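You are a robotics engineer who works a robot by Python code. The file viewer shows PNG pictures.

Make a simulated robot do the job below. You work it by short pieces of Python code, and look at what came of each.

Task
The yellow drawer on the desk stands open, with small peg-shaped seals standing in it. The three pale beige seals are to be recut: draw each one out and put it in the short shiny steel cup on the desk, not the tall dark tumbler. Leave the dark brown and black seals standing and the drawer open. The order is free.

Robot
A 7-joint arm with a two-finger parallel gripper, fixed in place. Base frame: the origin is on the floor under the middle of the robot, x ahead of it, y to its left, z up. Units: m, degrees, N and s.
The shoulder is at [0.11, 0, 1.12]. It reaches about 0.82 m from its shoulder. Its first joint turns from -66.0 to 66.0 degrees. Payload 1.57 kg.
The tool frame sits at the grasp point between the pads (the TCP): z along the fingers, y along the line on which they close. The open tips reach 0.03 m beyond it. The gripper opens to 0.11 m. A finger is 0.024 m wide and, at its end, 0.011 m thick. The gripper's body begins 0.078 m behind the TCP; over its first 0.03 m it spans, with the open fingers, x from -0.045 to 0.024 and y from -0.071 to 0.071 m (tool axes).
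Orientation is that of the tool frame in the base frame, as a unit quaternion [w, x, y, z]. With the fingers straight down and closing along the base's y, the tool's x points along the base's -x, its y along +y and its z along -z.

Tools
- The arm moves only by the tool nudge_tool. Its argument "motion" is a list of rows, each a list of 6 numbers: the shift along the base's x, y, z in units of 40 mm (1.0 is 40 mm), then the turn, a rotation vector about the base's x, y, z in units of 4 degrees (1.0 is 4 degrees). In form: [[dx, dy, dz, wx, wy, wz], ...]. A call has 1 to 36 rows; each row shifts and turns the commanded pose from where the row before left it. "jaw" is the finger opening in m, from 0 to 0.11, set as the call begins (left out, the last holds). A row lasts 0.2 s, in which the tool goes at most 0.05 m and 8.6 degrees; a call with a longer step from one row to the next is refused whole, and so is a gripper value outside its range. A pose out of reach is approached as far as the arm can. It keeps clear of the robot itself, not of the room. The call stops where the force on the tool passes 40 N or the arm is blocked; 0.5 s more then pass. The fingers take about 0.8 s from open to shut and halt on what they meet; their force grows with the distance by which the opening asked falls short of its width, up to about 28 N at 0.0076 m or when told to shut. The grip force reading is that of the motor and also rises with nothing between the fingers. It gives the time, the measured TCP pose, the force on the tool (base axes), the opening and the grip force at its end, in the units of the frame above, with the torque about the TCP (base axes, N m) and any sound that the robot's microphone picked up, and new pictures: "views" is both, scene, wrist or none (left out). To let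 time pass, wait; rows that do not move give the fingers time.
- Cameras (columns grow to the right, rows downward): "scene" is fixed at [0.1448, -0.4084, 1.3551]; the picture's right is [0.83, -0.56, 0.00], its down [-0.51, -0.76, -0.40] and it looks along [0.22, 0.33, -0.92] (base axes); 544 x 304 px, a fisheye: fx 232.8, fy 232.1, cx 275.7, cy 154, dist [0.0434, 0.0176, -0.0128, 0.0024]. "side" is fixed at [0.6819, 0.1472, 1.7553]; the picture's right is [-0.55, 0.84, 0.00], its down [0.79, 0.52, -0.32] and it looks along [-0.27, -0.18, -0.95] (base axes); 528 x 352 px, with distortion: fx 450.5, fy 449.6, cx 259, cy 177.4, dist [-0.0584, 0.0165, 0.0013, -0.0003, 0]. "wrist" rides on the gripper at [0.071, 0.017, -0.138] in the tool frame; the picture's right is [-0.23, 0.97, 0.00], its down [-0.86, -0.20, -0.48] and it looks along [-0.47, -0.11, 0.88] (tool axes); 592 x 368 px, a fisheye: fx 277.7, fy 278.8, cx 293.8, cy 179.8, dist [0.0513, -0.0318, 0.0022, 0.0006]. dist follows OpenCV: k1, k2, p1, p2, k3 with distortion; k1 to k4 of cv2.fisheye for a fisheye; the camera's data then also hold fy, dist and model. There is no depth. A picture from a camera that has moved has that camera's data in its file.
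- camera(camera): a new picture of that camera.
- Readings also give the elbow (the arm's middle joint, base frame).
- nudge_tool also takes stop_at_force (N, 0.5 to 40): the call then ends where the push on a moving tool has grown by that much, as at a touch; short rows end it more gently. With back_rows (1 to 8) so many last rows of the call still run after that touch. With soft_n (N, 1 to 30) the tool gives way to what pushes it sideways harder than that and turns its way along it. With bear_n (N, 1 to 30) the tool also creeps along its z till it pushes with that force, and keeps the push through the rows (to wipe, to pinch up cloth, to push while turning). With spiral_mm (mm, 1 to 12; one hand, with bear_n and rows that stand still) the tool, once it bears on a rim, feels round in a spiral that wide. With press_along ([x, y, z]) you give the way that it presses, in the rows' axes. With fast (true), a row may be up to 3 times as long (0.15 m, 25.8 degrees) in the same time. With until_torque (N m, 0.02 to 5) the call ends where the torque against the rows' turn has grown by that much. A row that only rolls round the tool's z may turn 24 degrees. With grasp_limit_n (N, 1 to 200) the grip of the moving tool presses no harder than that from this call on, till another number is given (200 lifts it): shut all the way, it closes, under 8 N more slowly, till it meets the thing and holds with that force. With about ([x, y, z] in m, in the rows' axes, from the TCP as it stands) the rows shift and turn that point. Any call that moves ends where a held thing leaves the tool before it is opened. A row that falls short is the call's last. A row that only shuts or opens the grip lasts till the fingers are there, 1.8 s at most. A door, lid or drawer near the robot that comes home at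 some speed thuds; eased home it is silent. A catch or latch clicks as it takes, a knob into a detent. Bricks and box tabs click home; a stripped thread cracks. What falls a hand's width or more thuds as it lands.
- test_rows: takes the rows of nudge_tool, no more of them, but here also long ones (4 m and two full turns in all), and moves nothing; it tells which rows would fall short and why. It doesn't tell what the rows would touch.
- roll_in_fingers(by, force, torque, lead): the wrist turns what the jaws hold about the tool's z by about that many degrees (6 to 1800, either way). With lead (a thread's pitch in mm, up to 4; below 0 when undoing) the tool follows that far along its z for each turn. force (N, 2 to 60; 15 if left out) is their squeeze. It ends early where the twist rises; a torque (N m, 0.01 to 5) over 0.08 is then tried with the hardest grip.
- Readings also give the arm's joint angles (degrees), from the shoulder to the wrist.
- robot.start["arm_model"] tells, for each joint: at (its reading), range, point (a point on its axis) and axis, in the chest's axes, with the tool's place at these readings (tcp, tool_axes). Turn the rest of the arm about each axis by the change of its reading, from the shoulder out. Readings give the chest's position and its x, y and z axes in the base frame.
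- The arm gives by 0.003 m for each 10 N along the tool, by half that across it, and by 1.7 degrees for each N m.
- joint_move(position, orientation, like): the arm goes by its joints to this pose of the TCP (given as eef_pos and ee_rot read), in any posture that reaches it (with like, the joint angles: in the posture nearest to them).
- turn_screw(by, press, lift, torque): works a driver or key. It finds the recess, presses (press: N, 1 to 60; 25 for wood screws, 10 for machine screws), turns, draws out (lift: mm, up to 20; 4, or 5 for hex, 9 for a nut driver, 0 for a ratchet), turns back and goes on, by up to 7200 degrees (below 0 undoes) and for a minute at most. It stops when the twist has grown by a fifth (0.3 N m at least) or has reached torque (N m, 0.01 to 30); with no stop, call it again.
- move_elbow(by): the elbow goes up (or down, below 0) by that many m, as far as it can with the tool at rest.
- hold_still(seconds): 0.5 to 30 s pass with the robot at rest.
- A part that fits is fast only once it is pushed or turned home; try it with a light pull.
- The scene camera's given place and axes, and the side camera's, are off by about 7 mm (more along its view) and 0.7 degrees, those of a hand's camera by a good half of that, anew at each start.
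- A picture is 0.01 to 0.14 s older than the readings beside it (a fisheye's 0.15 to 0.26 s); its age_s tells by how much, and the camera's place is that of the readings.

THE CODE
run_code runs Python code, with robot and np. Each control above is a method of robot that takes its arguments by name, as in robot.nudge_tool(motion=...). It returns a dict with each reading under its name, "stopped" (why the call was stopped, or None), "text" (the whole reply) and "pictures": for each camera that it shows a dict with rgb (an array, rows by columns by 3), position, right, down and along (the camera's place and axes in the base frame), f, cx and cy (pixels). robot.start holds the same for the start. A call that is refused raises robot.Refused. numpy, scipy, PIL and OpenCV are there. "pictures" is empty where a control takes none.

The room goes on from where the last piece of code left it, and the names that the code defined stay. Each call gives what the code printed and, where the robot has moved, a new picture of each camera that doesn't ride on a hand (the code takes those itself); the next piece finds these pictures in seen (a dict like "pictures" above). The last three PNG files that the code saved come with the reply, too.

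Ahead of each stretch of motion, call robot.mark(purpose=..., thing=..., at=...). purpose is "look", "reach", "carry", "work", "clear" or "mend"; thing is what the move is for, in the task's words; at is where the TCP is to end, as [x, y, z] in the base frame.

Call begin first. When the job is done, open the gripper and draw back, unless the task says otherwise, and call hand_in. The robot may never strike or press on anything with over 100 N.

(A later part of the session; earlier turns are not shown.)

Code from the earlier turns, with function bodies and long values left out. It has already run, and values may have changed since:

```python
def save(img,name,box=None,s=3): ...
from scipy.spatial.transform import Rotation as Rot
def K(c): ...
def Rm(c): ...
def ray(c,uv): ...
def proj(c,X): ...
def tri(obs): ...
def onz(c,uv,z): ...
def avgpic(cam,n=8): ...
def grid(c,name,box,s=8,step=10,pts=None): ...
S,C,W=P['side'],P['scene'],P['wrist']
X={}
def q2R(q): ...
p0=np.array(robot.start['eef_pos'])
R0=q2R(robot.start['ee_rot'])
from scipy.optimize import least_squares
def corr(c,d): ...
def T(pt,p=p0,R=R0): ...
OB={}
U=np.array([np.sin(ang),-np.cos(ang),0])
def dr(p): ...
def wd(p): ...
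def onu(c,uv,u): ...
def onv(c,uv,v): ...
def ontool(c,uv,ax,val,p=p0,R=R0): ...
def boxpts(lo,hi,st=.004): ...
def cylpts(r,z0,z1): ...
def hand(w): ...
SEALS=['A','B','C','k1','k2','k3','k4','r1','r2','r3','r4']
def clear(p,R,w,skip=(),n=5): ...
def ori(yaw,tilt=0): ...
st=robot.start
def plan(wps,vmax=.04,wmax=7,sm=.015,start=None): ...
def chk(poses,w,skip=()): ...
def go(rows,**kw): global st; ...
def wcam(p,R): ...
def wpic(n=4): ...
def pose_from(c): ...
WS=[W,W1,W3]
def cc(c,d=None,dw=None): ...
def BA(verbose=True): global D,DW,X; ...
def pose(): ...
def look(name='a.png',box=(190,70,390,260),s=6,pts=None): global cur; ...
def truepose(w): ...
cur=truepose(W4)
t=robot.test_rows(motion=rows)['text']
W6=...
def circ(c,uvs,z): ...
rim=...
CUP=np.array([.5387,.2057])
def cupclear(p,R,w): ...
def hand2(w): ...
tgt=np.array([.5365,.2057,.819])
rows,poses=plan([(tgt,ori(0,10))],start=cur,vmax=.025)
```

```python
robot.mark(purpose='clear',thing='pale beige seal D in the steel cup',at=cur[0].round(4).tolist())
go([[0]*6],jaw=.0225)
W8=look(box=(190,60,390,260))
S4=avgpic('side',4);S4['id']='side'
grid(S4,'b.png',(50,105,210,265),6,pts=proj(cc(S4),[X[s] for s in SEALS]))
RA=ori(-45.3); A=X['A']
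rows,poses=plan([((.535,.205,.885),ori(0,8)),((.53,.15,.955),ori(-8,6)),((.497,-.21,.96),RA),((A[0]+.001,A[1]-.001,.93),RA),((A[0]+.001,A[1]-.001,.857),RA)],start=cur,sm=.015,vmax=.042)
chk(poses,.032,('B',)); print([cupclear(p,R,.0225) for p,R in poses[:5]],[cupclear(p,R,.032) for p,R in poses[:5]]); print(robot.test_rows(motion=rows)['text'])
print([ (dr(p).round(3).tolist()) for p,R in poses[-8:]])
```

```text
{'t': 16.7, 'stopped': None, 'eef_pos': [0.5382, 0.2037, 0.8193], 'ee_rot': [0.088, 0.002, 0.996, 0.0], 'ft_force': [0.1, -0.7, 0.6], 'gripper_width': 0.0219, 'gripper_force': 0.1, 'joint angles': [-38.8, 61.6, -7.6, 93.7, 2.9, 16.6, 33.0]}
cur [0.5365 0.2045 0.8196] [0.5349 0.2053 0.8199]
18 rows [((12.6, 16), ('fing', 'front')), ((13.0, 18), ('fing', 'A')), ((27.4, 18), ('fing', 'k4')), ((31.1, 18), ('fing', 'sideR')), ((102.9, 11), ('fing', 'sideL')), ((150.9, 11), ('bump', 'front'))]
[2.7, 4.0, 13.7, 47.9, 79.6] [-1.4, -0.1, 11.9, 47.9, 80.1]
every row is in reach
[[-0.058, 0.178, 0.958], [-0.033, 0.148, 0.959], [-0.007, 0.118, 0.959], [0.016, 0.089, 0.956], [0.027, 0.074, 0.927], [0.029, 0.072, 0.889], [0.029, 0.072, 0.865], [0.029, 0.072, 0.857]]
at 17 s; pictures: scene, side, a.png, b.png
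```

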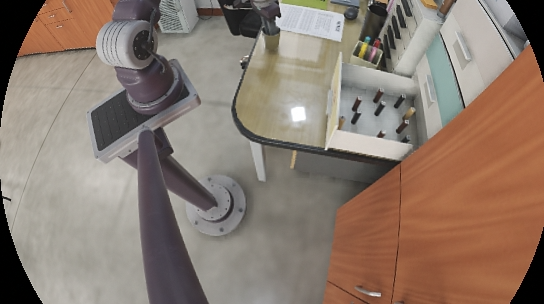

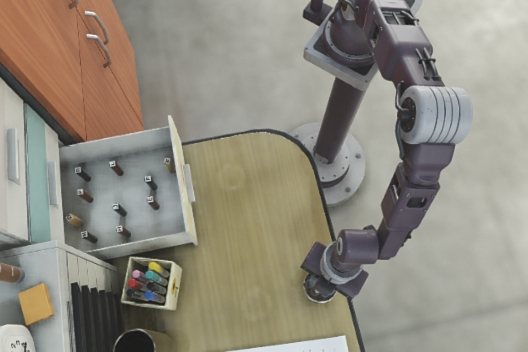

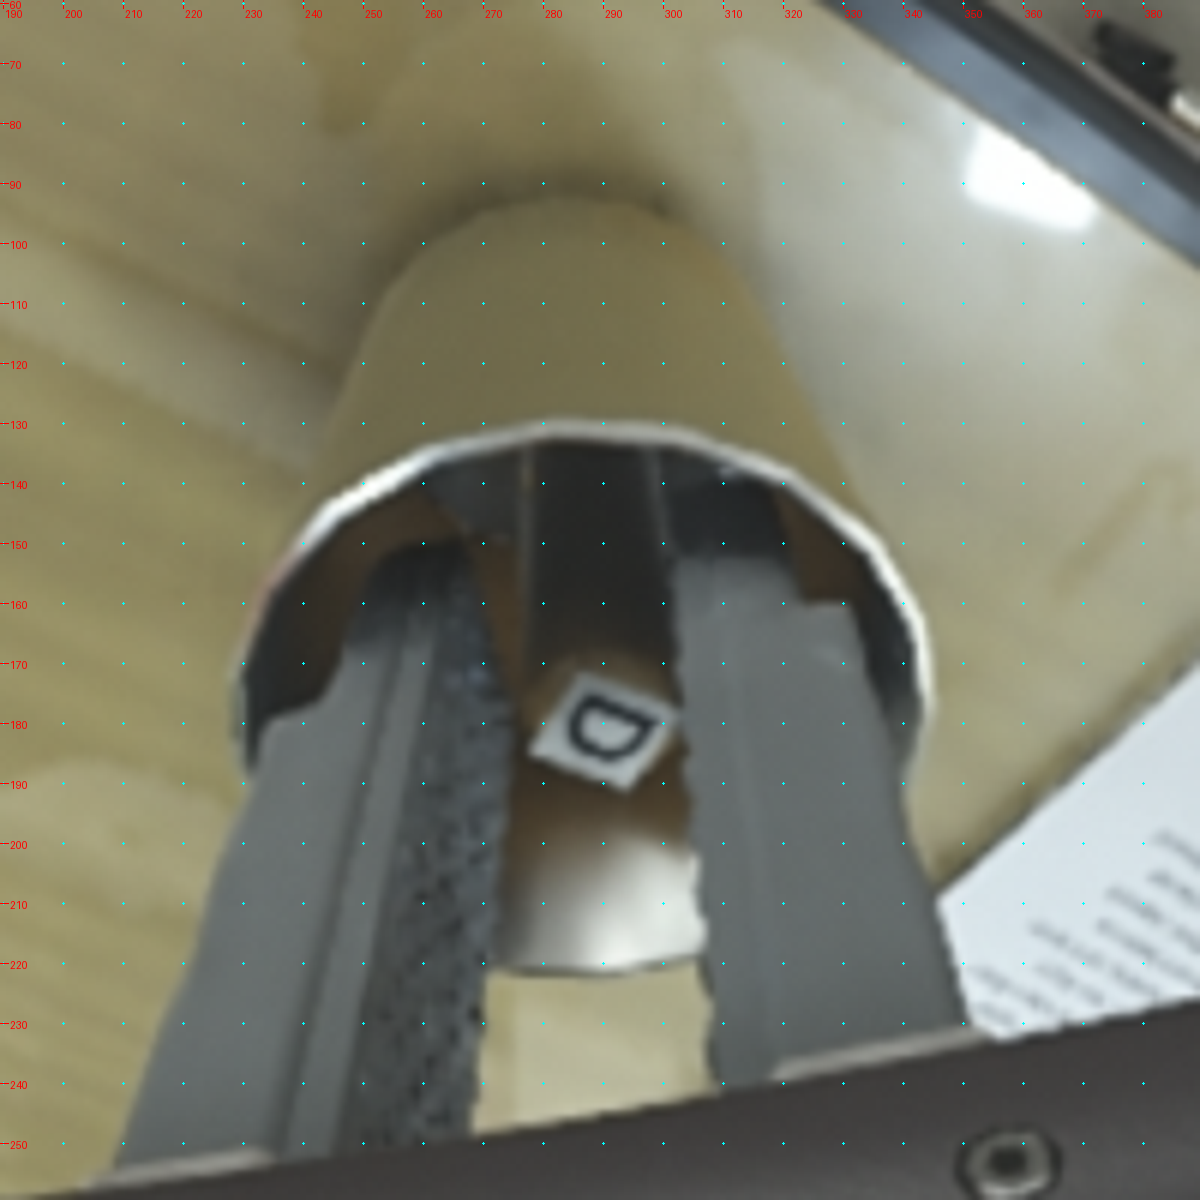

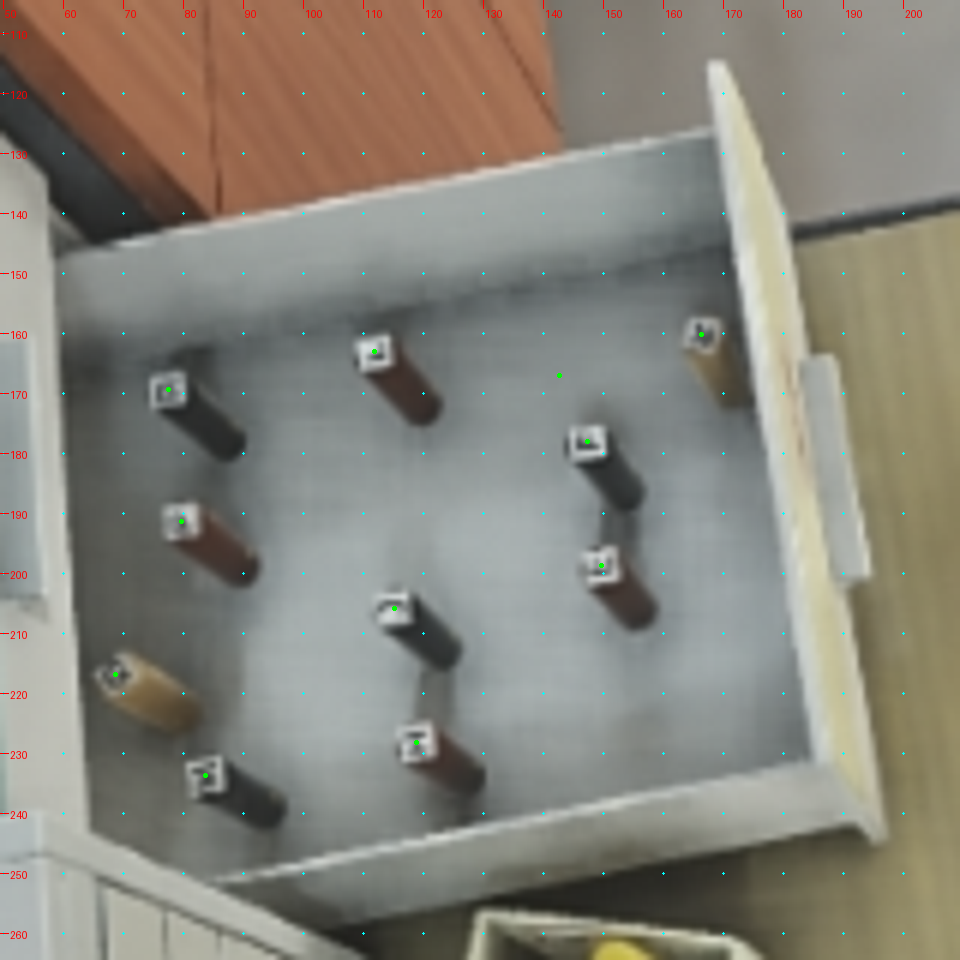

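```python
SEALS.remove('B')
robot.mark(purpose='clear',thing='pale beige seal D in the steel cup',at=[.535,.2,.885])
rows,poses=plan([((.536,.2045,.86),None),((.535,.2,.885),None)],start=cur,vmax=.03,sm=.008)
print([cupclear(p,R,.0225) for p,R in poses])
go(rows); W9=look(box=(190,40,390,240))
for yaw in (-38,-35,-32):
  for t in (42,44,46):
    R=ori(yaw,t); print('C',yaw,t,clear(np.r_[X['C'][:2],.800]-.018*R[:,2],R,.030,('C',)))
RC=ori(-35,44); pc=np.r_[X['C'][:2],.800]-.018*RC[:,2]; pre=pc-.05*RC[:,2]
print(dr(pc),dr(pre))
rows,poses=plan([((.545,.10,.955),ori(-9,18)),(wd((.12,.17,.96)),ori(-31,40)),(wd((.18,.148,.895)),RC),(pre,RC)],start=cur,sm=.02,vmax=.042)
chk(poses,.030); print(robot.test_rows(motion=rows)['text'])
```

```text
[2.7, 3.4, 5.5, 19.9, 33.0, 37.5]
{'t': 18.1, 'stopped': None, 'eef_pos': [0.537, 0.1979, 0.8866], 'ee_rot': [0.089, 0.001, 0.996, 0.0], 'ft_force': [-0.2, 0.1, -0.4], 'gripper_width': 0.0219, 'gripper_force': 0.1, 'joint angles': [-38.6, 52.0, -8.3, 96.3, 2.2, 23.5, 32.0]}
cur [0.5372 0.1982 0.8867] [0.5374 0.1985 0.8869]
C -38 42 [(6.8, 'fing', 'k2'), (9.9, 'fing', 'r1'), (12.3, 'bump', 'cab'), (22.3, 'bump', 'h2'), (23.2, 'body', 'cab')]
C -38 44 [(6.8, 'fing', 'k2'), (9.8, 'fing', 'r1'), (15.8, 'bump', 'cab'), (17.4, 'cam', 'r4'), (26.2, 'body', 'cab')]
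C -38 46 [(6.8, 'fing', 'k2'), (9.7, 'fing', 'r1'), (11.4, 'cam', 'r4'), (19.2, 'bump', 'cab'), (23.6, 'cam', 'k4')]
C -35 42 [(8.0, 'fing', 'k2'), (8.7, 'fing', 'r1'), (11.0, 'bump', 'cab'), (19.9, 'body', 'cab'), (21.3, 'bump', 'h2')]
C -35 44 [(8.0, 'fing', 'k2'), (8.3, 'fing', 'r1'), (14.5, 'bump', 'cab'), (17.4, 'cam', 'r4'), (22.2, 'cam', 'k4')]
C -35 46 [(8.0, 'fing', 'r1'), (8.0, 'fing', 'k2'), (11.4, 'cam', 'r4'), (17.3, 'cam', 'k4'), (17.9, 'bump', 'cab')]
C -32 42 [(7.6, 'fing', 'r1'), (9.0, 'fing', 'k2'), (9.6, 'bump', 'cab'), (16.6, 'body', 'cab'), (20.1, 'bump', 'h2')]
C -32 44 [(7.0, 'fing', 'r1'), (9.0, 'fing', 'k2'), (13.1, 'bump', 'cab'), (17.4, 'cam', 'r4'), (19.3, 'cam', 'k4')]
C -32 46 [(6.5, 'fing', 'r1'), (9.0, 'fing', 'k2'), (11.4, 'cam', 'r4'), (13.6, 'cam', 'k4'), (16.5, 'bump', 'cab')]
[0.2404 0.1588 0.8129] [0.2062 0.1526 0.8489]
17 rows [((13.2, 17), ('fing', 'r1')), ((16.1, 17), ('cam', 'front')), ((16.6, 17), ('fing', 'k2')), ((23.5, 17), ('fing', 'C')), ((25.9, 15), ('fing', 'cab')), ((38.7, 9), ('fing', 'front'))]
every row is in reach
at 18 s; pictures: scene, side, a.png
```

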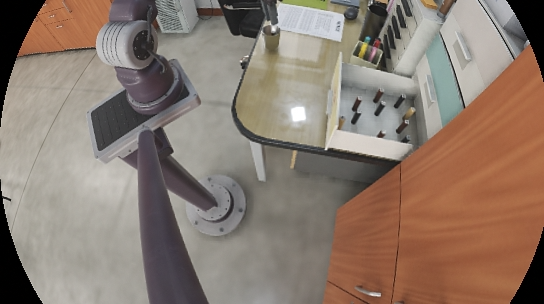

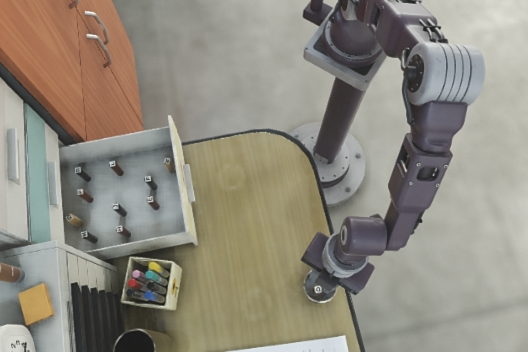

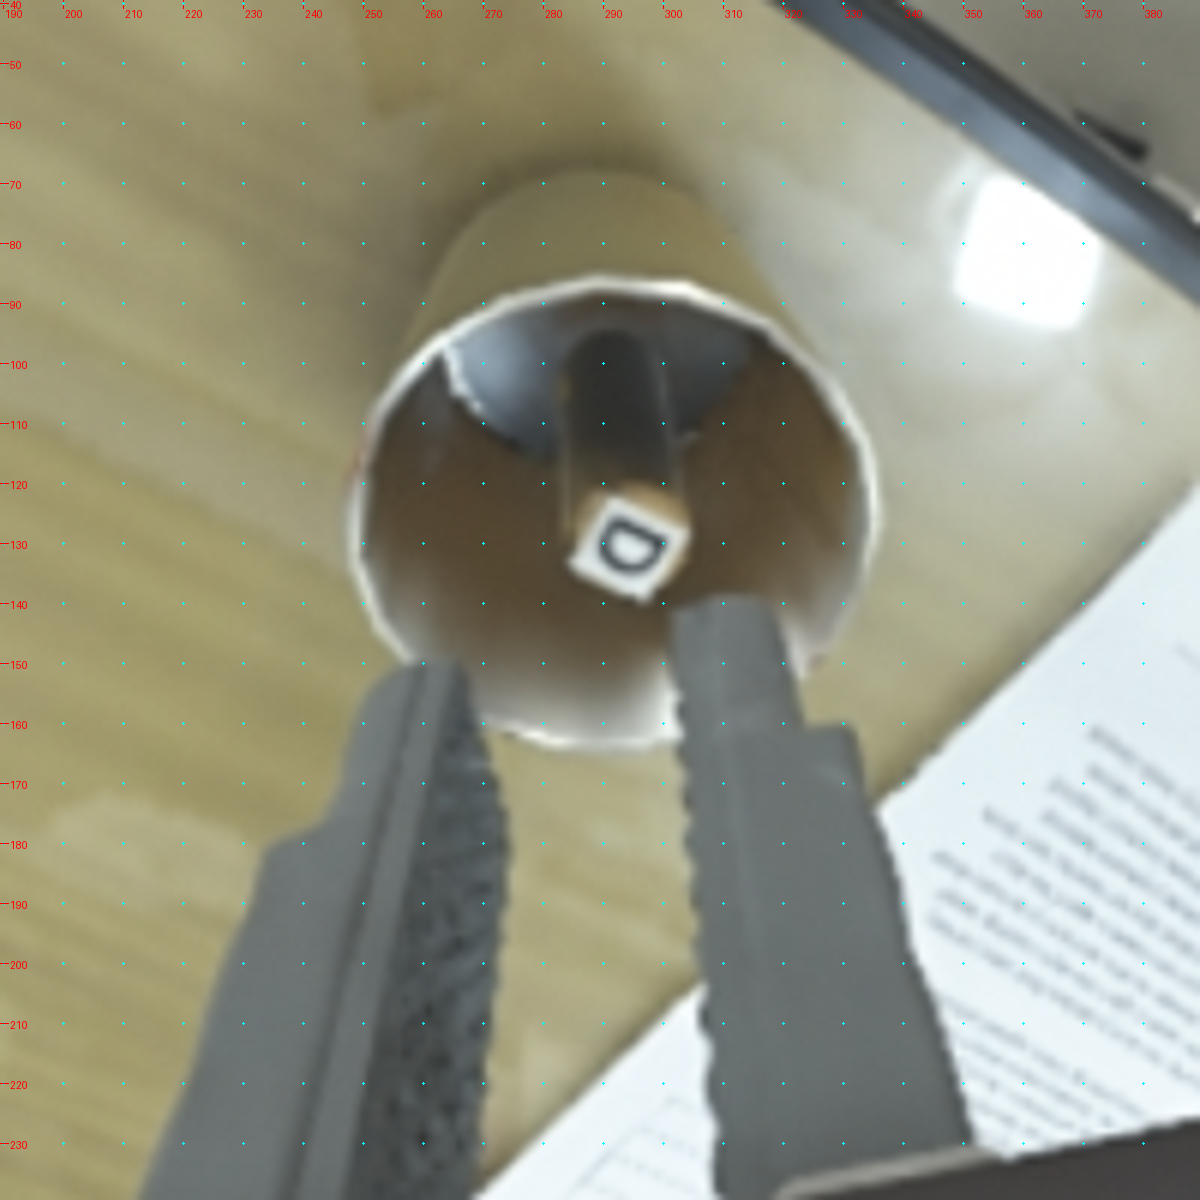

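```python
AM=robot.start['arm_model']; CH=np.array(robot.start['chest position'])
def fk(q):
    R=np.eye(3);t=np.zeros(3);pts=[];axs=[]
    for a,p,ax,qi in zip(AM['at'],AM['point'],AM['axis'],q):
        p=np.array(p);ax=np.array(ax)/np.linalg.norm(ax); pts.append(R@p+t+CH);axs.append(R@ax)
        Rj=Rot.from_rotvec(ax*np.radians(qi-a)).as_matrix(); t=t+R@(p-Rj@p); R=R@Rj
    return R@np.array(AM['tcp'])+t+CH,R@np.array(AM['tool_axes']).T,np.array(pts),np.array(axs)
print(fk(st['joint angles'])[0],st['eef_pos'])
def sim(poses,q):
    q=np.array(q,float);out=[]
    for (pa,Ra),(pb,Rb) in zip(poses,poses[1:]):
        for s in np.linspace(.1,1,10):
            pt=pa+s*(pb-pa);Rt=Rot.from_rotvec(s*Rot.from_matrix(Rb@Ra.T).as_rotvec()).as_matrix()@Ra
            for it in range(3):
                p,R,P_,A_=fk(q); J=np.vstack([np.cross(A_,p-P_).T,A_.T*.3]); e=np.r_[pt-p,.3*Rot.from_matrix(Rt@R.T).as_rotvec()]
                q+=np.degrees(J.T@np.linalg.solve(J@J.T+1e-6*np.eye(6),e))
        out.append(q.copy())
    return np.array(out)
RC=ori(-36,43); pc=np.r_[X['C'][:2],.800]-.018*RC[:,2]; pre=pc-.05*RC[:,2]
rows,poses=plan([((.56,.10,.955),ori(-9,14)),(wd((.12,.17,.96)),ori(-30,33)),(wd((.185,.149,.895)),RC),(pre,RC)],start=cur,sm=.02,vmax=.042)
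Q=sim(poses+[(pc,RC)],st['joint angles']); print(Q.round(0)); print([dr(p) for p in fk(Q[-1])[2][3:]])
chk(poses,.03)
cw=cc(W); M=Rm(cw)
hp=[cw['position']+M.T@np.array([a,b,c]) for a in(-.014,.014) for b in(-.014,.014) for c in(-.002,-.028)]
print(((np.array(hp)-p0)@R0).round(3))
grid(C,'a.png',(265,0,345,70),12,pts=proj(cc(C),hp))
S5=avgpic('side',4);S5['id']='side'; grid(S5,'b.png',(290,190,410,310),9)
```

```text
[0.5381 0.1989 0.8859] [0.537, 0.1979, 0.8866]
[[-38.  51.  -9.  97.   2.  23.  32.]
 [-36.  48. -10.  99.   2.  23.  31.]
 [-33.  44. -11. 101.   2.  24.  30.]
 [-30.  42. -12. 103.   2.  24.  29.]
 [-27.  41. -14. 105.   2.  21.  27.]
 [-23.  41. -15. 106.   2.  18.  25.]
 [-18.  41. -15. 107.   2.  15.  23.]
 [-14.  42. -15. 106.   2.  12.  22.]
 [ -9.  42. -15. 105.   1.  10.  20.]
 [ -4.  44. -14. 103.   1.   8.  19.]
 [  1.  45. -14. 101.   0.   6.  18.]
 [  6.  48. -13.  97.  -0.   4.  18.]
 [  7.  53. -14.  94.   1.  -1.  18.]
 [  8.  60. -17.  90.   3.  -7.  20.]
 [  8.  67. -18.  84.   5. -10.  21.]
 [  9.  71. -18.  79.   5.  -9.  22.]
 [  9.  72. -18.  78.   5.  -9.  22.]
 [ 12.  82. -19.  61.   3.  -2.  25.]]
[array([-0.114 ,  0.135 ,  1.1416]), array([-0.0474,  0.1572,  1.0981]), array([0.0811, 0.1328, 0.9865]), array([0.1242, 0.14  , 0.9397])]
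17 rows [((13.9, 17), ('fing', 'r1')), ((16.0, 17), ('fing', 'k2')), ((20.1, 17), ('cam', 'front')), ((23.4, 17), ('fing', 'C')), ((23.8, 15), ('fing', 'cab')), ((38.5, 9), ('fing', 'front'))]
[[ 0.091  0.008 -0.132]
 [ 0.103  0.01  -0.155]
 [ 0.067  0.002 -0.145]
 [ 0.079  0.005 -0.168]
 [ 0.085  0.035 -0.132]
 [ 0.097  0.037 -0.155]
 [ 0.061  0.03  -0.145]
 [ 0.073  0.032 -0.168]]
at 18 s; pictures: a.png, b.png
```

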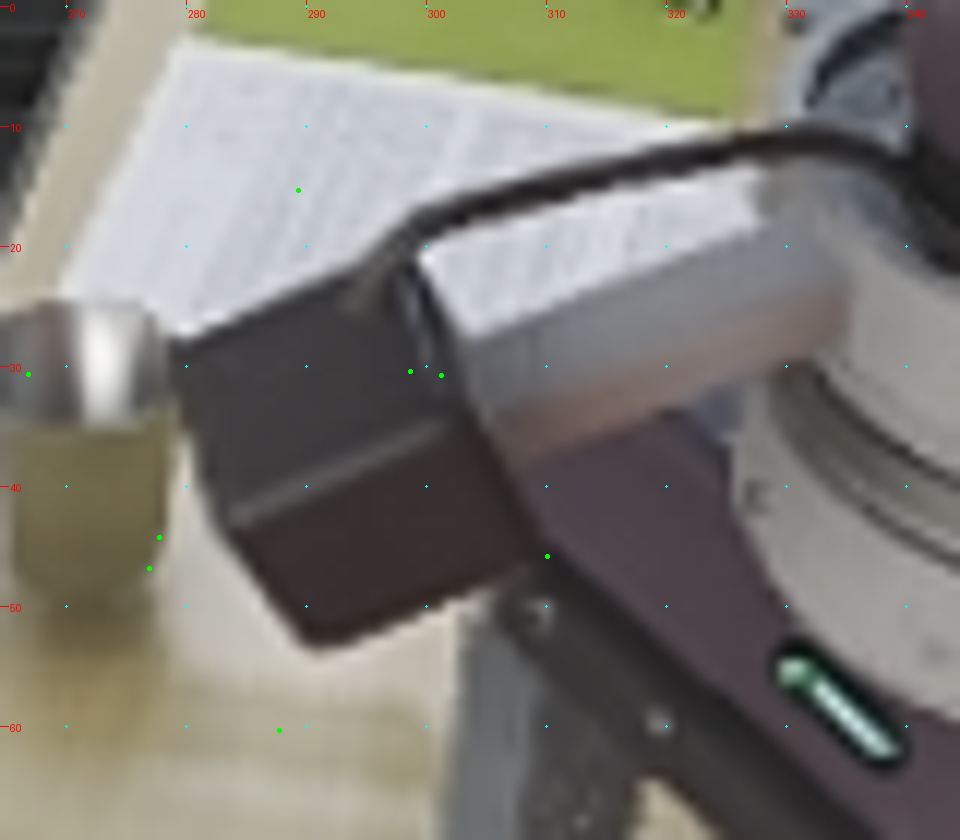

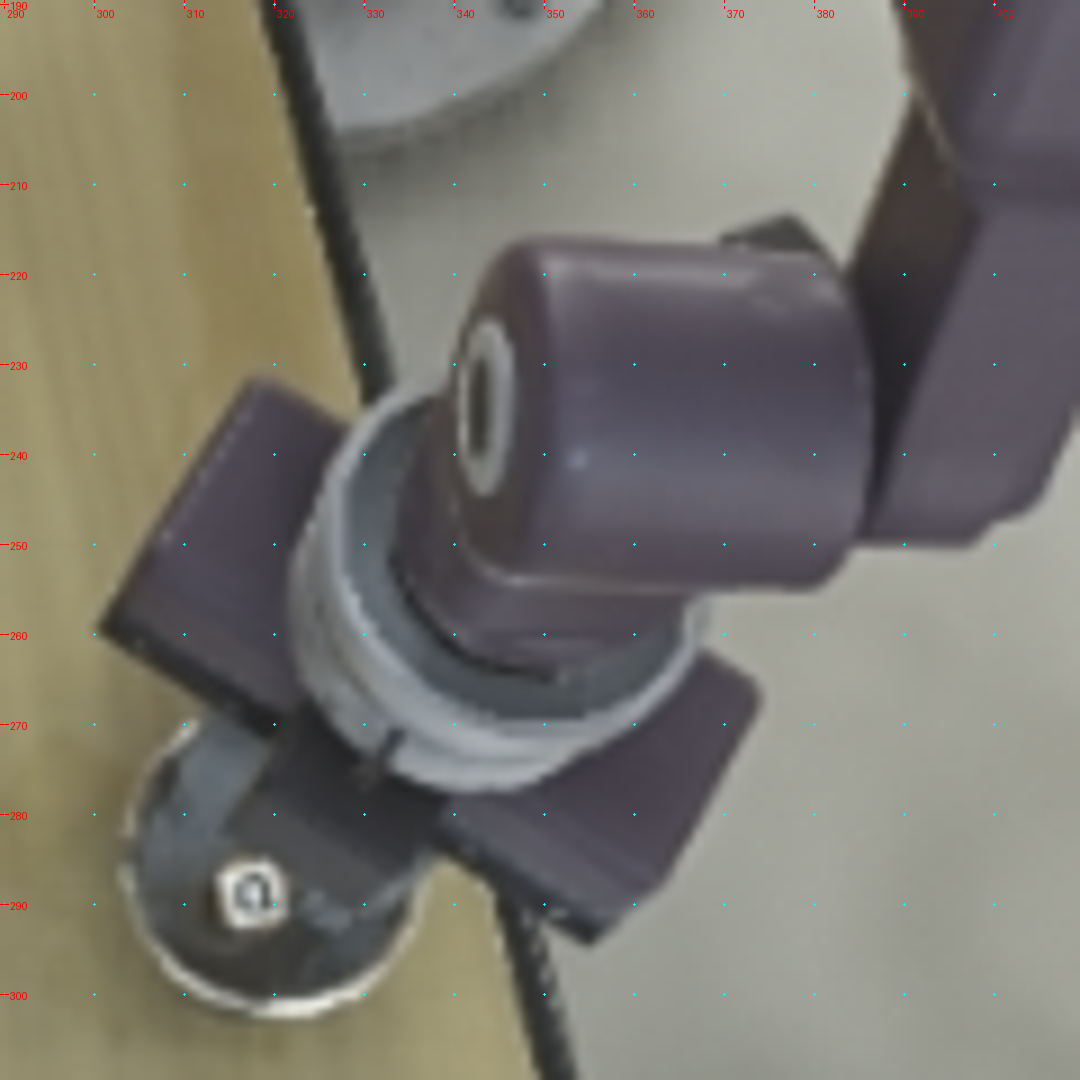

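```python
robot.mark(purpose='reach',thing='pale beige seal at the back of the drawer',at=pc.round(4).tolist())
rows,poses=plan([((.56,.10,.96),ori(-9,14)),(wd((.12,.17,.965)),ori(-30,33)),(wd((.185,.149,.905)),RC),(pre+[0,0,.008],RC)],start=cur,sm=.02,vmax=.038)
chk(poses,.03)
go(rows,jaw=.030); W10=look(box=(170,50,410,260),s=5); print(dr(cur[0]),Rot.from_matrix(cur[1]@RC.T).as_rotvec(degrees=True)); save(W10['rgb'],'b.png',None,2)
```

```text
18 rows [((17.8, 18), ('fing', 'r1')), ((18.3, 16), ('fing', 'cab')), ((19.8, 18), ('fing', 'k2')), ((25.5, 18), ('cam', 'front')), ((36.5, 15), ('fing', 'h2')), ((43.7, 9), ('fing', 'front'))]
{'t': 22.1, 'stopped': None, 'eef_pos': [0.6773, -0.294, 0.8556], 'ee_rot': [0.346, 0.288, 0.886, -0.114], 'ft_force': [-0.6, 0.5, 0.0], 'gripper_width': 0.03, 'gripper_force': 0.0, 'joint angles': [9.3, 71.5, -18.3, 77.5, 5.6, -7.5, 21.2]}
cur [ 0.6767 -0.2933  0.8557] [ 0.6762 -0.2927  0.8557]
[0.206  0.154  0.8557] [ 0.161   0.3329 -0.1453]
at 22 s; pictures: scene, side, a.png, b.png
```

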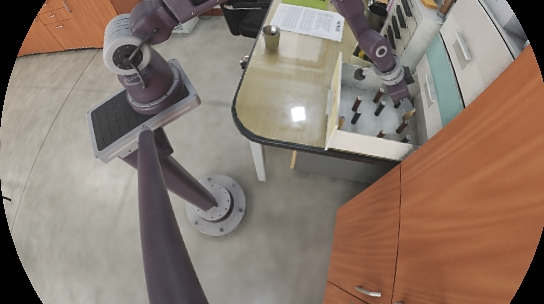

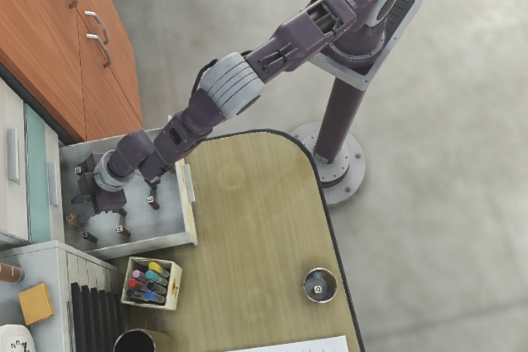

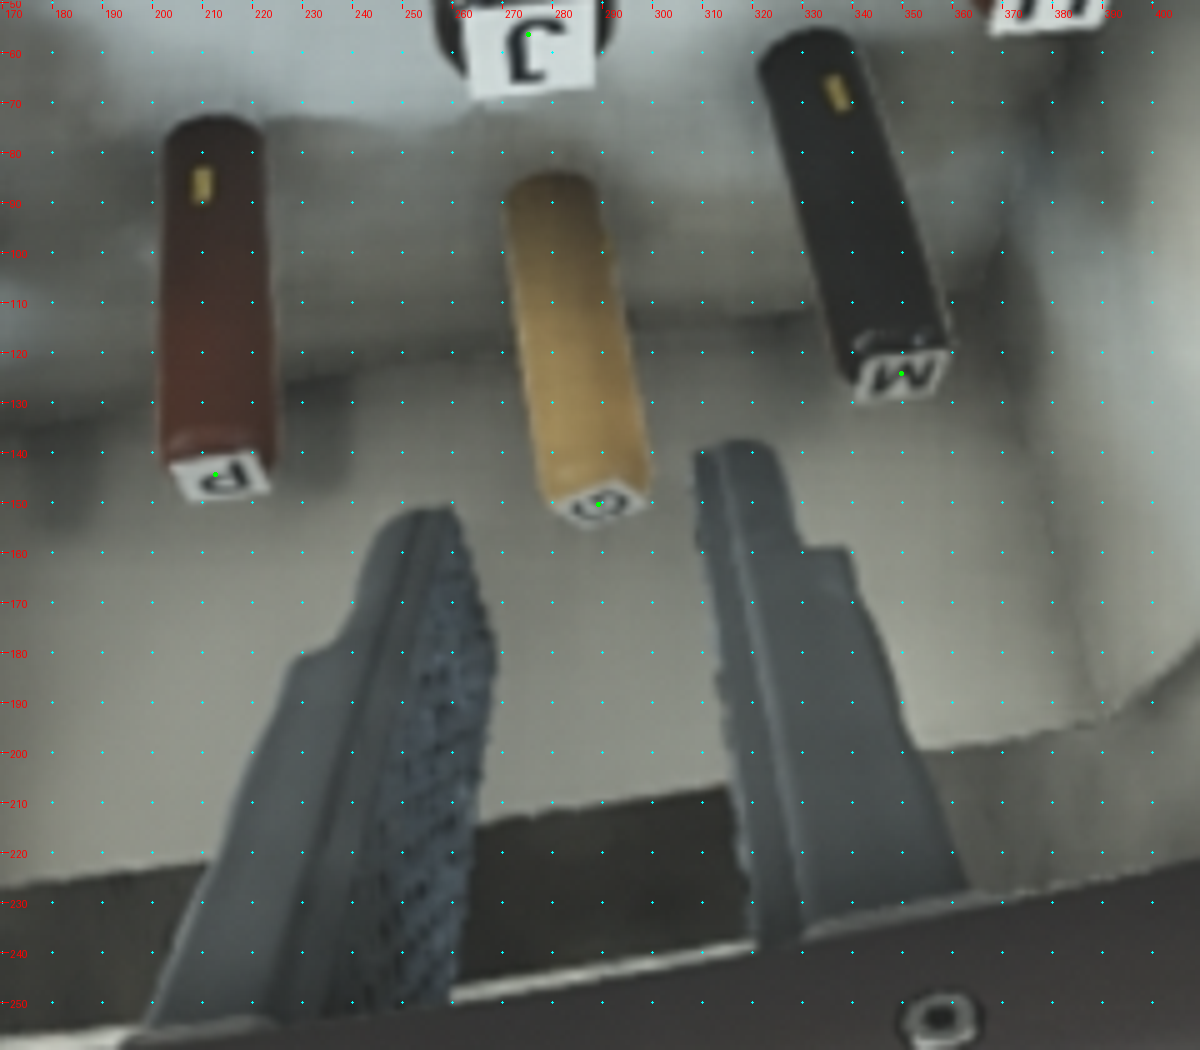

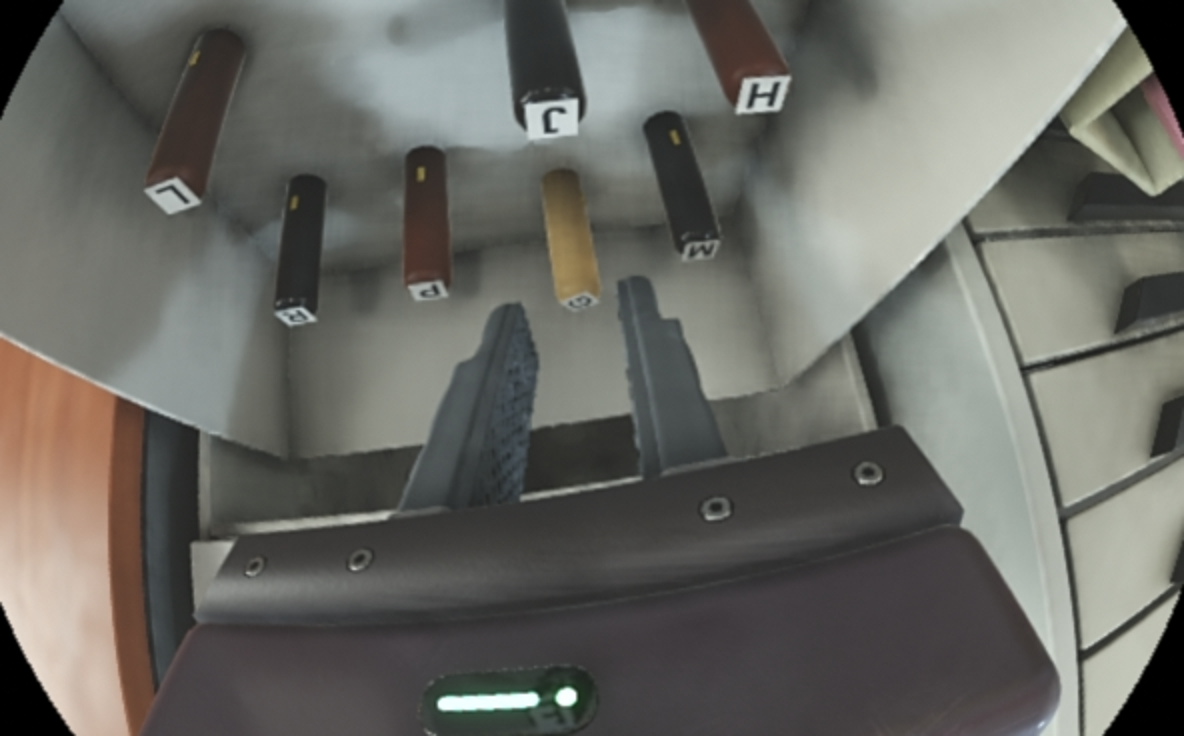

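```python
WS.append(W10)
for k,uv in {'C':(289.5,150.1),'r1':(213.6,144.7),'k2':(350,124.4),'k3':(275.5,58.8),'r3':(381,46.7),'k1':(147.7,157.3),'r2':(85.7,96.8)}.items(): OB[k].append((W10,uv,.5))
BA(False)
cur=truepose(W10); print(cur[0],X['C'],X['A'],'back wall',dr(onz(cc(W10),(300,114.5),.753)))
pc=np.r_[X['C'][:2],.8005]-.018*cur[1][:,2]
rows,poses=plan([(pc,None)],start=cur,vmax=.018); chk(poses,.03,('C',)); print(pc)
robot.mark(purpose='reach',thing='pale beige seal G at the back of the drawer',at=pc.round(4).tolist())
go(rows); W11=look(box=(170,50,410,260),s=5); print(clear(*cur,.03))
```

```text
{'side': array([-0.0015, -0.0009, -0.0033,  0.0018, -0.0026,  0.0061]), 'scene': array([ 0.0016, -0.0075,  0.0115,  0.0102,  0.0006, -0.0034]), 'wrist': array([ 0.0019, -0.0026, -0.0024, -0.005 , -0.0111,  0.0036])} -0.0017766682201920926 [array([-0.    ,  0.0002, -0.0005,  0.0005,  0.0006,  0.0015]), array([-0.0029,  0.0001,  0.0004,  0.001 ,  0.0014,  0.0006]), array([ 0.0003, -0.0005, -0.0008, -0.0004, -0.0002,  0.0027]), array([ 0.0021, -0.0002,  0.0002,  0.0001, -0.0004, -0.0065]), array([-0.0003,  0.0003,  0.0005, -0.001 ,  0.0003, -0.0001])] 35.34123628446899
[ 0.6758 -0.2924  0.8562] [ 0.715  -0.3219  0.8134] [ 0.4927 -0.224   0.8134] back wall [0.2981 0.1803 0.753 ]
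6 rows [((7.8, 4), ('fing', 'k2')), ((9.3, 5), ('fing', 'r1')), ((12.2, 6), ('bump', 'cab')), ((21.7, 3), ('bump', 'h2')), ((21.7, 6), ('body', 'cab')), ((23.2, 2), ('cam', 'front'))]
[ 0.7052 -0.3147  0.8137]
{'t': 23.6, 'stopped': None, 'eef_pos': [0.7058, -0.3154, 0.8127], 'ee_rot': [0.346, 0.288, 0.886, -0.114], 'ft_force': [0.6, -0.1, 0.1], 'gripper_width': 0.03, 'gripper_force': 0.0, 'joint angles': [12.3, 82.4, -18.7, 59.6, 3.7, -0.7, 24.1]}
cur [ 0.7054 -0.3147  0.8127] [ 0.7049 -0.3139  0.8128]
[(5.8, 'fing', 'C'), (7.8, 'fing', 'k2'), (9.3, 'fing', 'r1'), (11.8, 'bump', 'cab'), (21.1, 'cam', 'r4')]
at 24 s; pictures: scene, side, a.png
```

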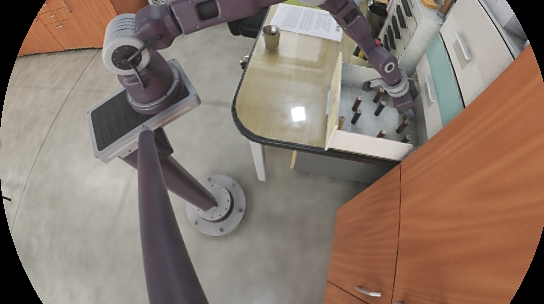

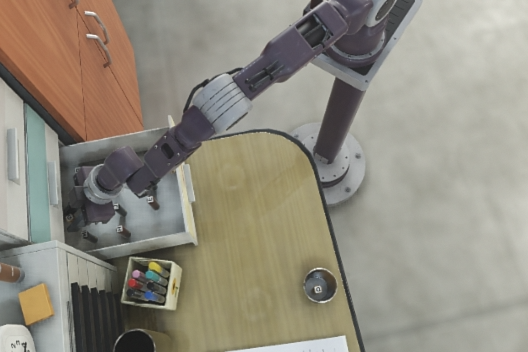

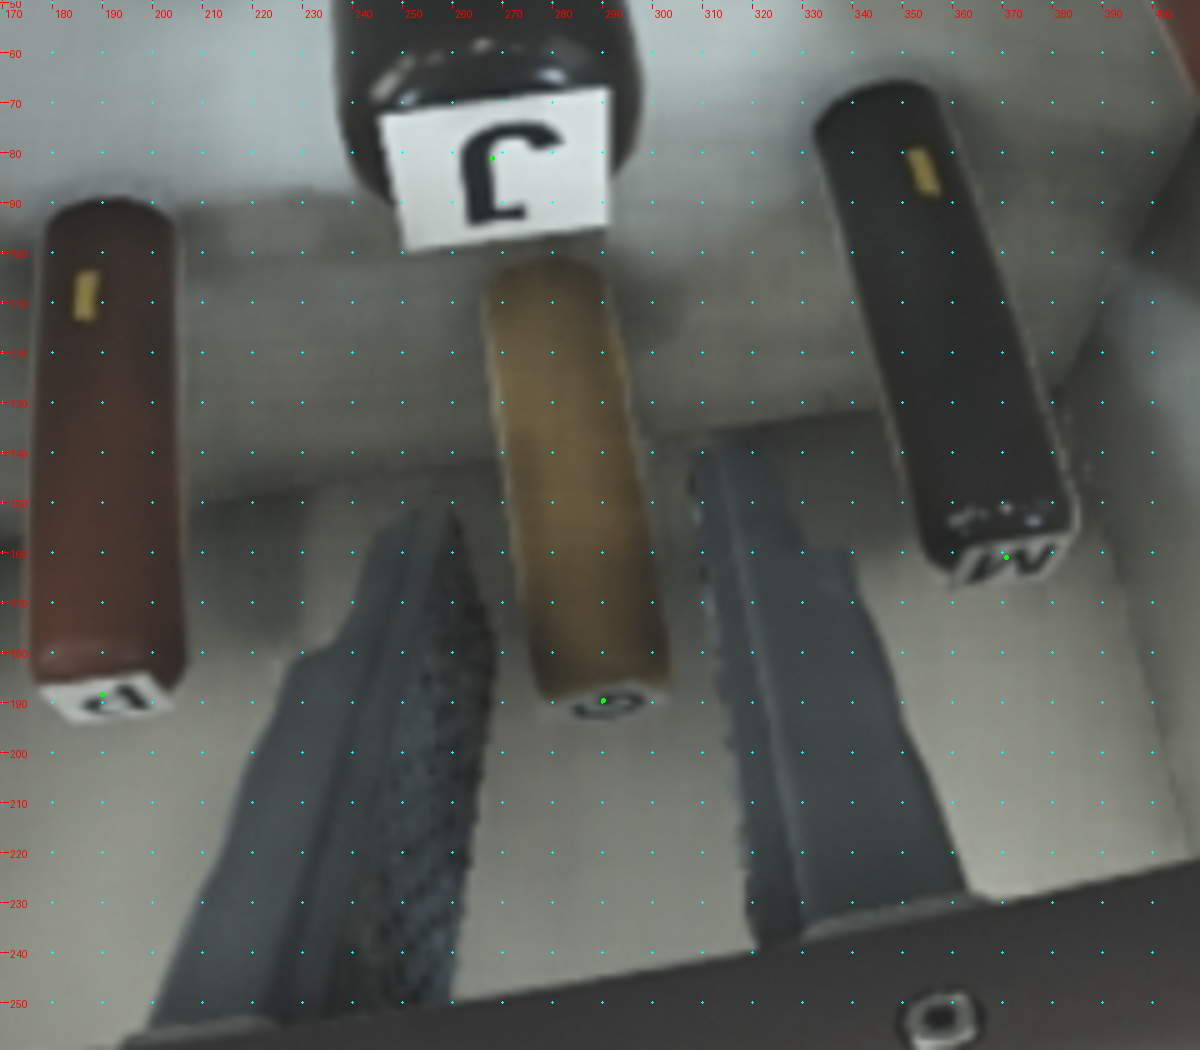

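```python
go([[0]*6],jaw=0,grasp_limit_n=18)
W12=look(box=(170,50,410,260),s=5)
pg,Rg=cur
SEALT=(np.array([[X['C'][0]+.0085*np.cos(a),X['C'][1]+.0085*np.sin(a),z] for a in np.linspace(0,6.283,16) for z in np.linspace(.7535,.8135,16)])-pg)@Rg
_hand=hand; HELD=SEALT
def hand(w):
    h=_hand(w)
    if HELD is not None: h['seal']=HELD
    return h
S6=avgpic('side',5);S6['id']='side'; grid(S6,'b.png',(295,260,345,310),16,step=5)
print(circ(cc(W9),[(248.3,128),(253,107),(270,91),(290,86.7),(305,88),(320,96),(333,112),(335.3,125),(327,148),(290,163.5),(275,161.5),(253,144)],.815))
Dc=tri([(cc(W9),(294.3,131)),(cc(S5),(317.6,288.7))]); print(Dc); Dc=Dc[0]
def dclear(p,R,w):
    Q=p+hand2(w)@R.T; a=np.hypot(np.maximum(0,np.linalg.norm(Q[:,:2]-Dc[:2],axis=1)-.0085),np.maximum(0,Q[:,2]-.803)).min()
    Q=p+HELD@R.T; b=np.hypot(np.maximum(0,np.linalg.norm(Q[:,:2]-Dc[:2],axis=1)-.0085),np.maximum(0,Q[:,2]-.803)).min()
    return round(a*1000,1),round(b*1000,1),round(float(Q[:,2].min()),3),round(float(np.linalg.norm(Q[:,:2]-CUP,axis=1).max()),4)
rows,poses=plan([(pg+[0,0,.01]-.004*U,None),(pg-.055*Rg[:,2]+[0,0,.015],None),(wd((.165,.152,.94)),None),(wd((.12,.17,.985)),ori(-31,42)),((.53,.17,.975),ori(28,36)),((.524,.197,.895),ori(30,36))],start=cur,sm=.01,vmax=.036)
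chk(poses[1:],.017,('C',)); print(robot.test_rows(motion=rows)['text']); print(sim(poses,st['joint angles']).round())
```

```text
{'t': 25.0, 'stopped': None, 'eef_pos': [0.7063, -0.3153, 0.8129], 'ee_rot': [0.346, 0.288, 0.886, -0.114], 'ft_force': [0.5, -0.4, 0.4], 'gripper_width': 0.0166, 'gripper_force': 16.4, 'joint angles': [12.3, 82.4, -18.7, 59.5, 3.7, -0.7, 24.1]}
cur [ 0.7059 -0.3146  0.8129] [ 0.7055 -0.3138  0.8129]
(array([0.5417, 0.2032, 0.0346]), np.float64(0.0005092113866663681))
(array([0.5466, 0.205 , 0.8118]), [array([ 0.8, -0. ]), array([-0.2, -0.2])])
21 rows [((7.4, 0), ('seal', 'floor')), ((13.6, 0), ('fing', 'k2')), ((15.5, 0), ('bump', 'cab')), ((16.6, 1), ('bump', 'h2')), ((16.9, 0), ('fing', 'r1')), ((19.4, 3), ('fing', 'cab'))]
every row is in reach
[[ 12.  80. -18.  63.   4.  -2.  23.]
 [ 11.  75. -18.  71.   5.  -4.  22.]
 [  9.  69. -18.  80.   5.  -7.  20.]
 [  7.  63. -19.  87.   6.  -8.  20.]
 [  5.  57. -19.  92.   6.  -7.  19.]
 [  4.  51. -19.  98.   6.  -7.  17.]
 [  1.  46. -19. 103.   5.  -8.  16.]
 [ -0.  43. -17. 109.   4. -10.  14.]
 [ -2.  41. -15. 114.   3. -13.  12.]
 [ -4.  39. -13. 118.   3. -16.  10.]
 [ -7.  37. -11. 122.   2. -18.   8.]
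 [ -9.  36. -10. 125.   1. -19.   7.]
 [-12.  35.  -8. 127.   1. -20.   6.]
 [-15.  34.  -7. 129.   1. -20.   5.]
 [-18.  33.  -6. 130.   0. -20.   4.]
 [-22.  33.  -4. 130.   0. -20.   3.]
 [-25.  33.  -3. 130.  -0. -19.   2.]
 [-27.  33.  -1. 129.  -1. -18.   2.]
 [-30.  36.  -1. 128.  -0. -21.   1.]
 [-31.  43.  -0. 128.   1. -26.   0.]
 [-32.  46.  -0. 127.   2. -29.  -0.]
 [-32.  48.  -0. 127.   2. -30.  -0.]]
at 25 s; pictures: scene, side, a.png, b.png
```

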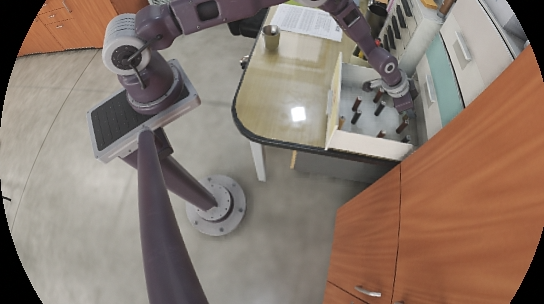

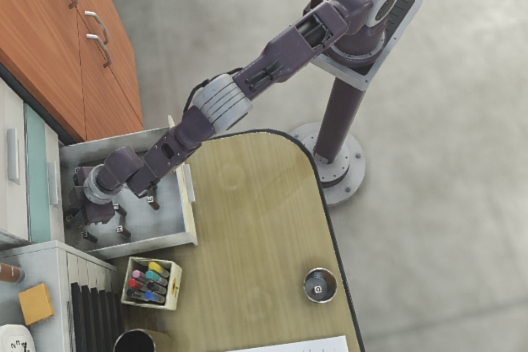

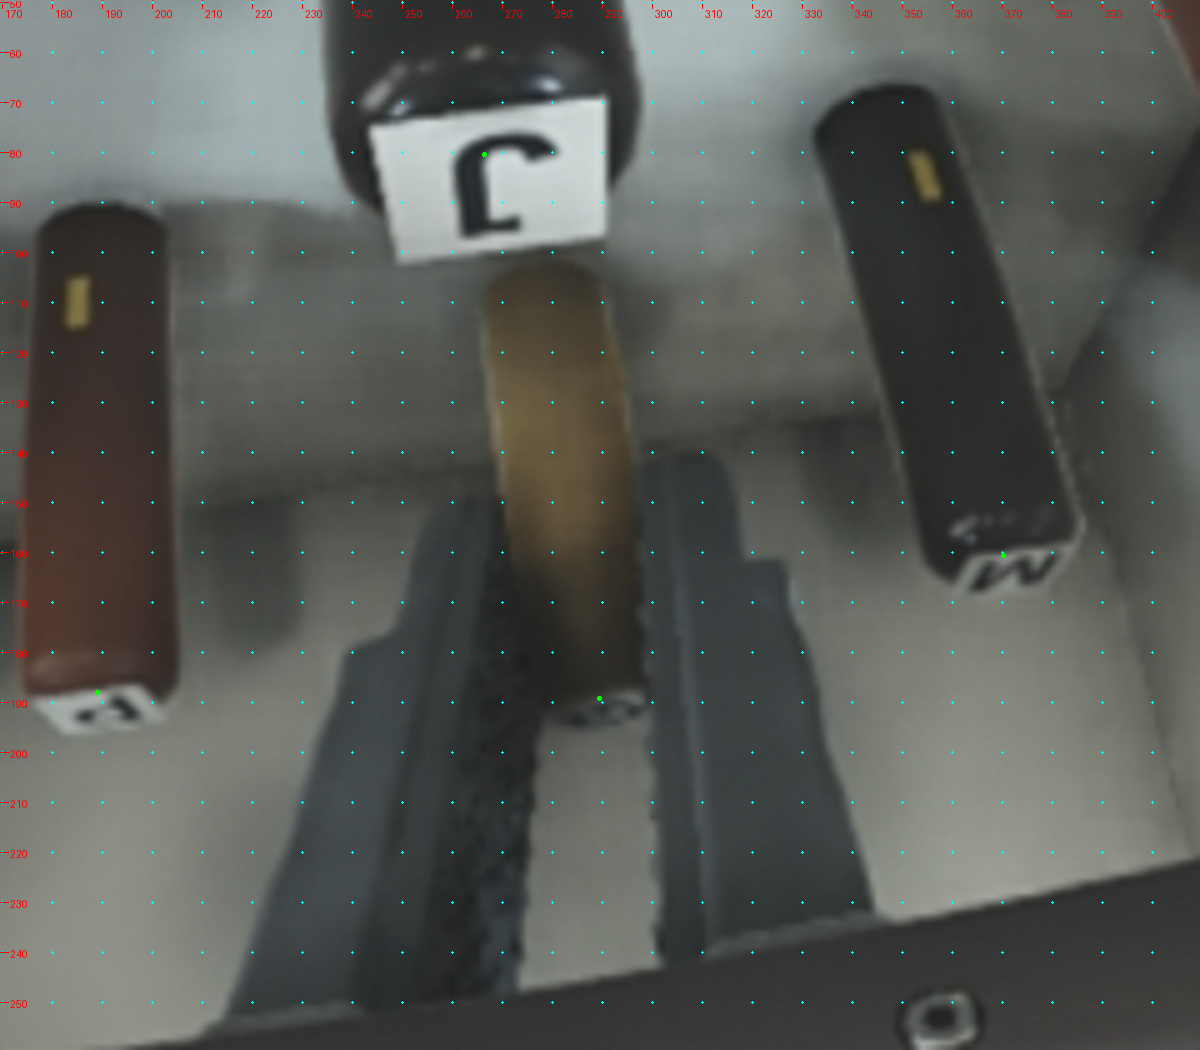

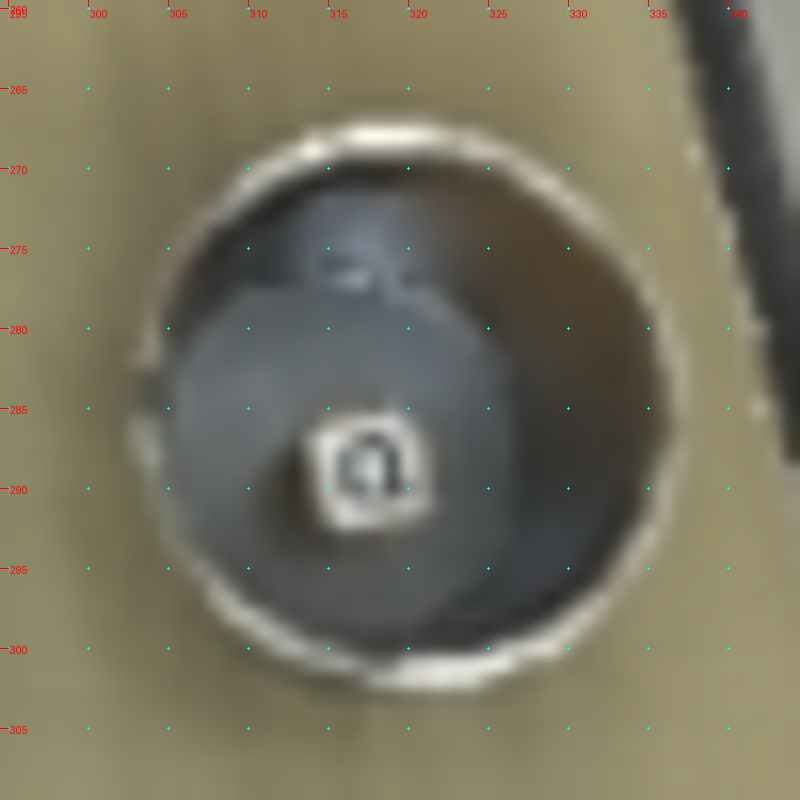

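```python
robot.mark(purpose='carry',thing='pale beige seal G to the short steel cup',at=[.524,.197,.835])
rows,poses=plan([(pg+[0,0,.01]-.004*U,None),(pg-.055*Rg[:,2]+[0,0,.015],None),(wd((.165,.152,.94)),None),(wd((.12,.17,.985)),ori(-31,42)),((.53,.17,.975),ori(28,36)),((.524,.197,.90),ori(30,36))],start=cur,sm=.01,vmax=.036)
go(rows); avgpic('wrist',2); W13=look(box=(190,20,390,220)); print(st['text'])
```

```text
{'t': 29.7, 'stopped': None, 'eef_pos': [0.5258, 0.1969, 0.899], 'ee_rot': [0.299, -0.245, 0.918, 0.081], 'ft_force': [-0.2, 0.5, 0.7], 'gripper_width': 0.0166, 'gripper_force': 16.4, 'joint angles': [-31.9, 47.1, -0.4, 126.5, 1.4, -29.8, 0.4]}
cur [0.5252 0.1968 0.899 ] [0.5245 0.1967 0.8991]
t: 29.7
eef_pos: [0.5258, 0.1969, 0.899]
ee_rot: [0.299, -0.245, 0.918, 0.081]
ft_force: [-0.2, 0.5, 0.7]
ft_torque: [0.0, 0.0, 0.02]
gripper_width: 0.0166
gripper_force: 16.4
joint angles: [-31.9, 47.1, -0.4, 126.5, 1.4, -29.8, 0.4]
elbow: [0.3335, 0.141, 1.3313]
joints allow a turn about the tool's z of: [310.0, -230.0]
chest position: [0.1108, -0.0001, 1.1198]
chest axes: [[1.0, 0.0, 0.0], [0.0, 1.0, 0.0], [0.0, 0.0, 1.0]]
at 30 s; pictures: scene, side, a.png
```

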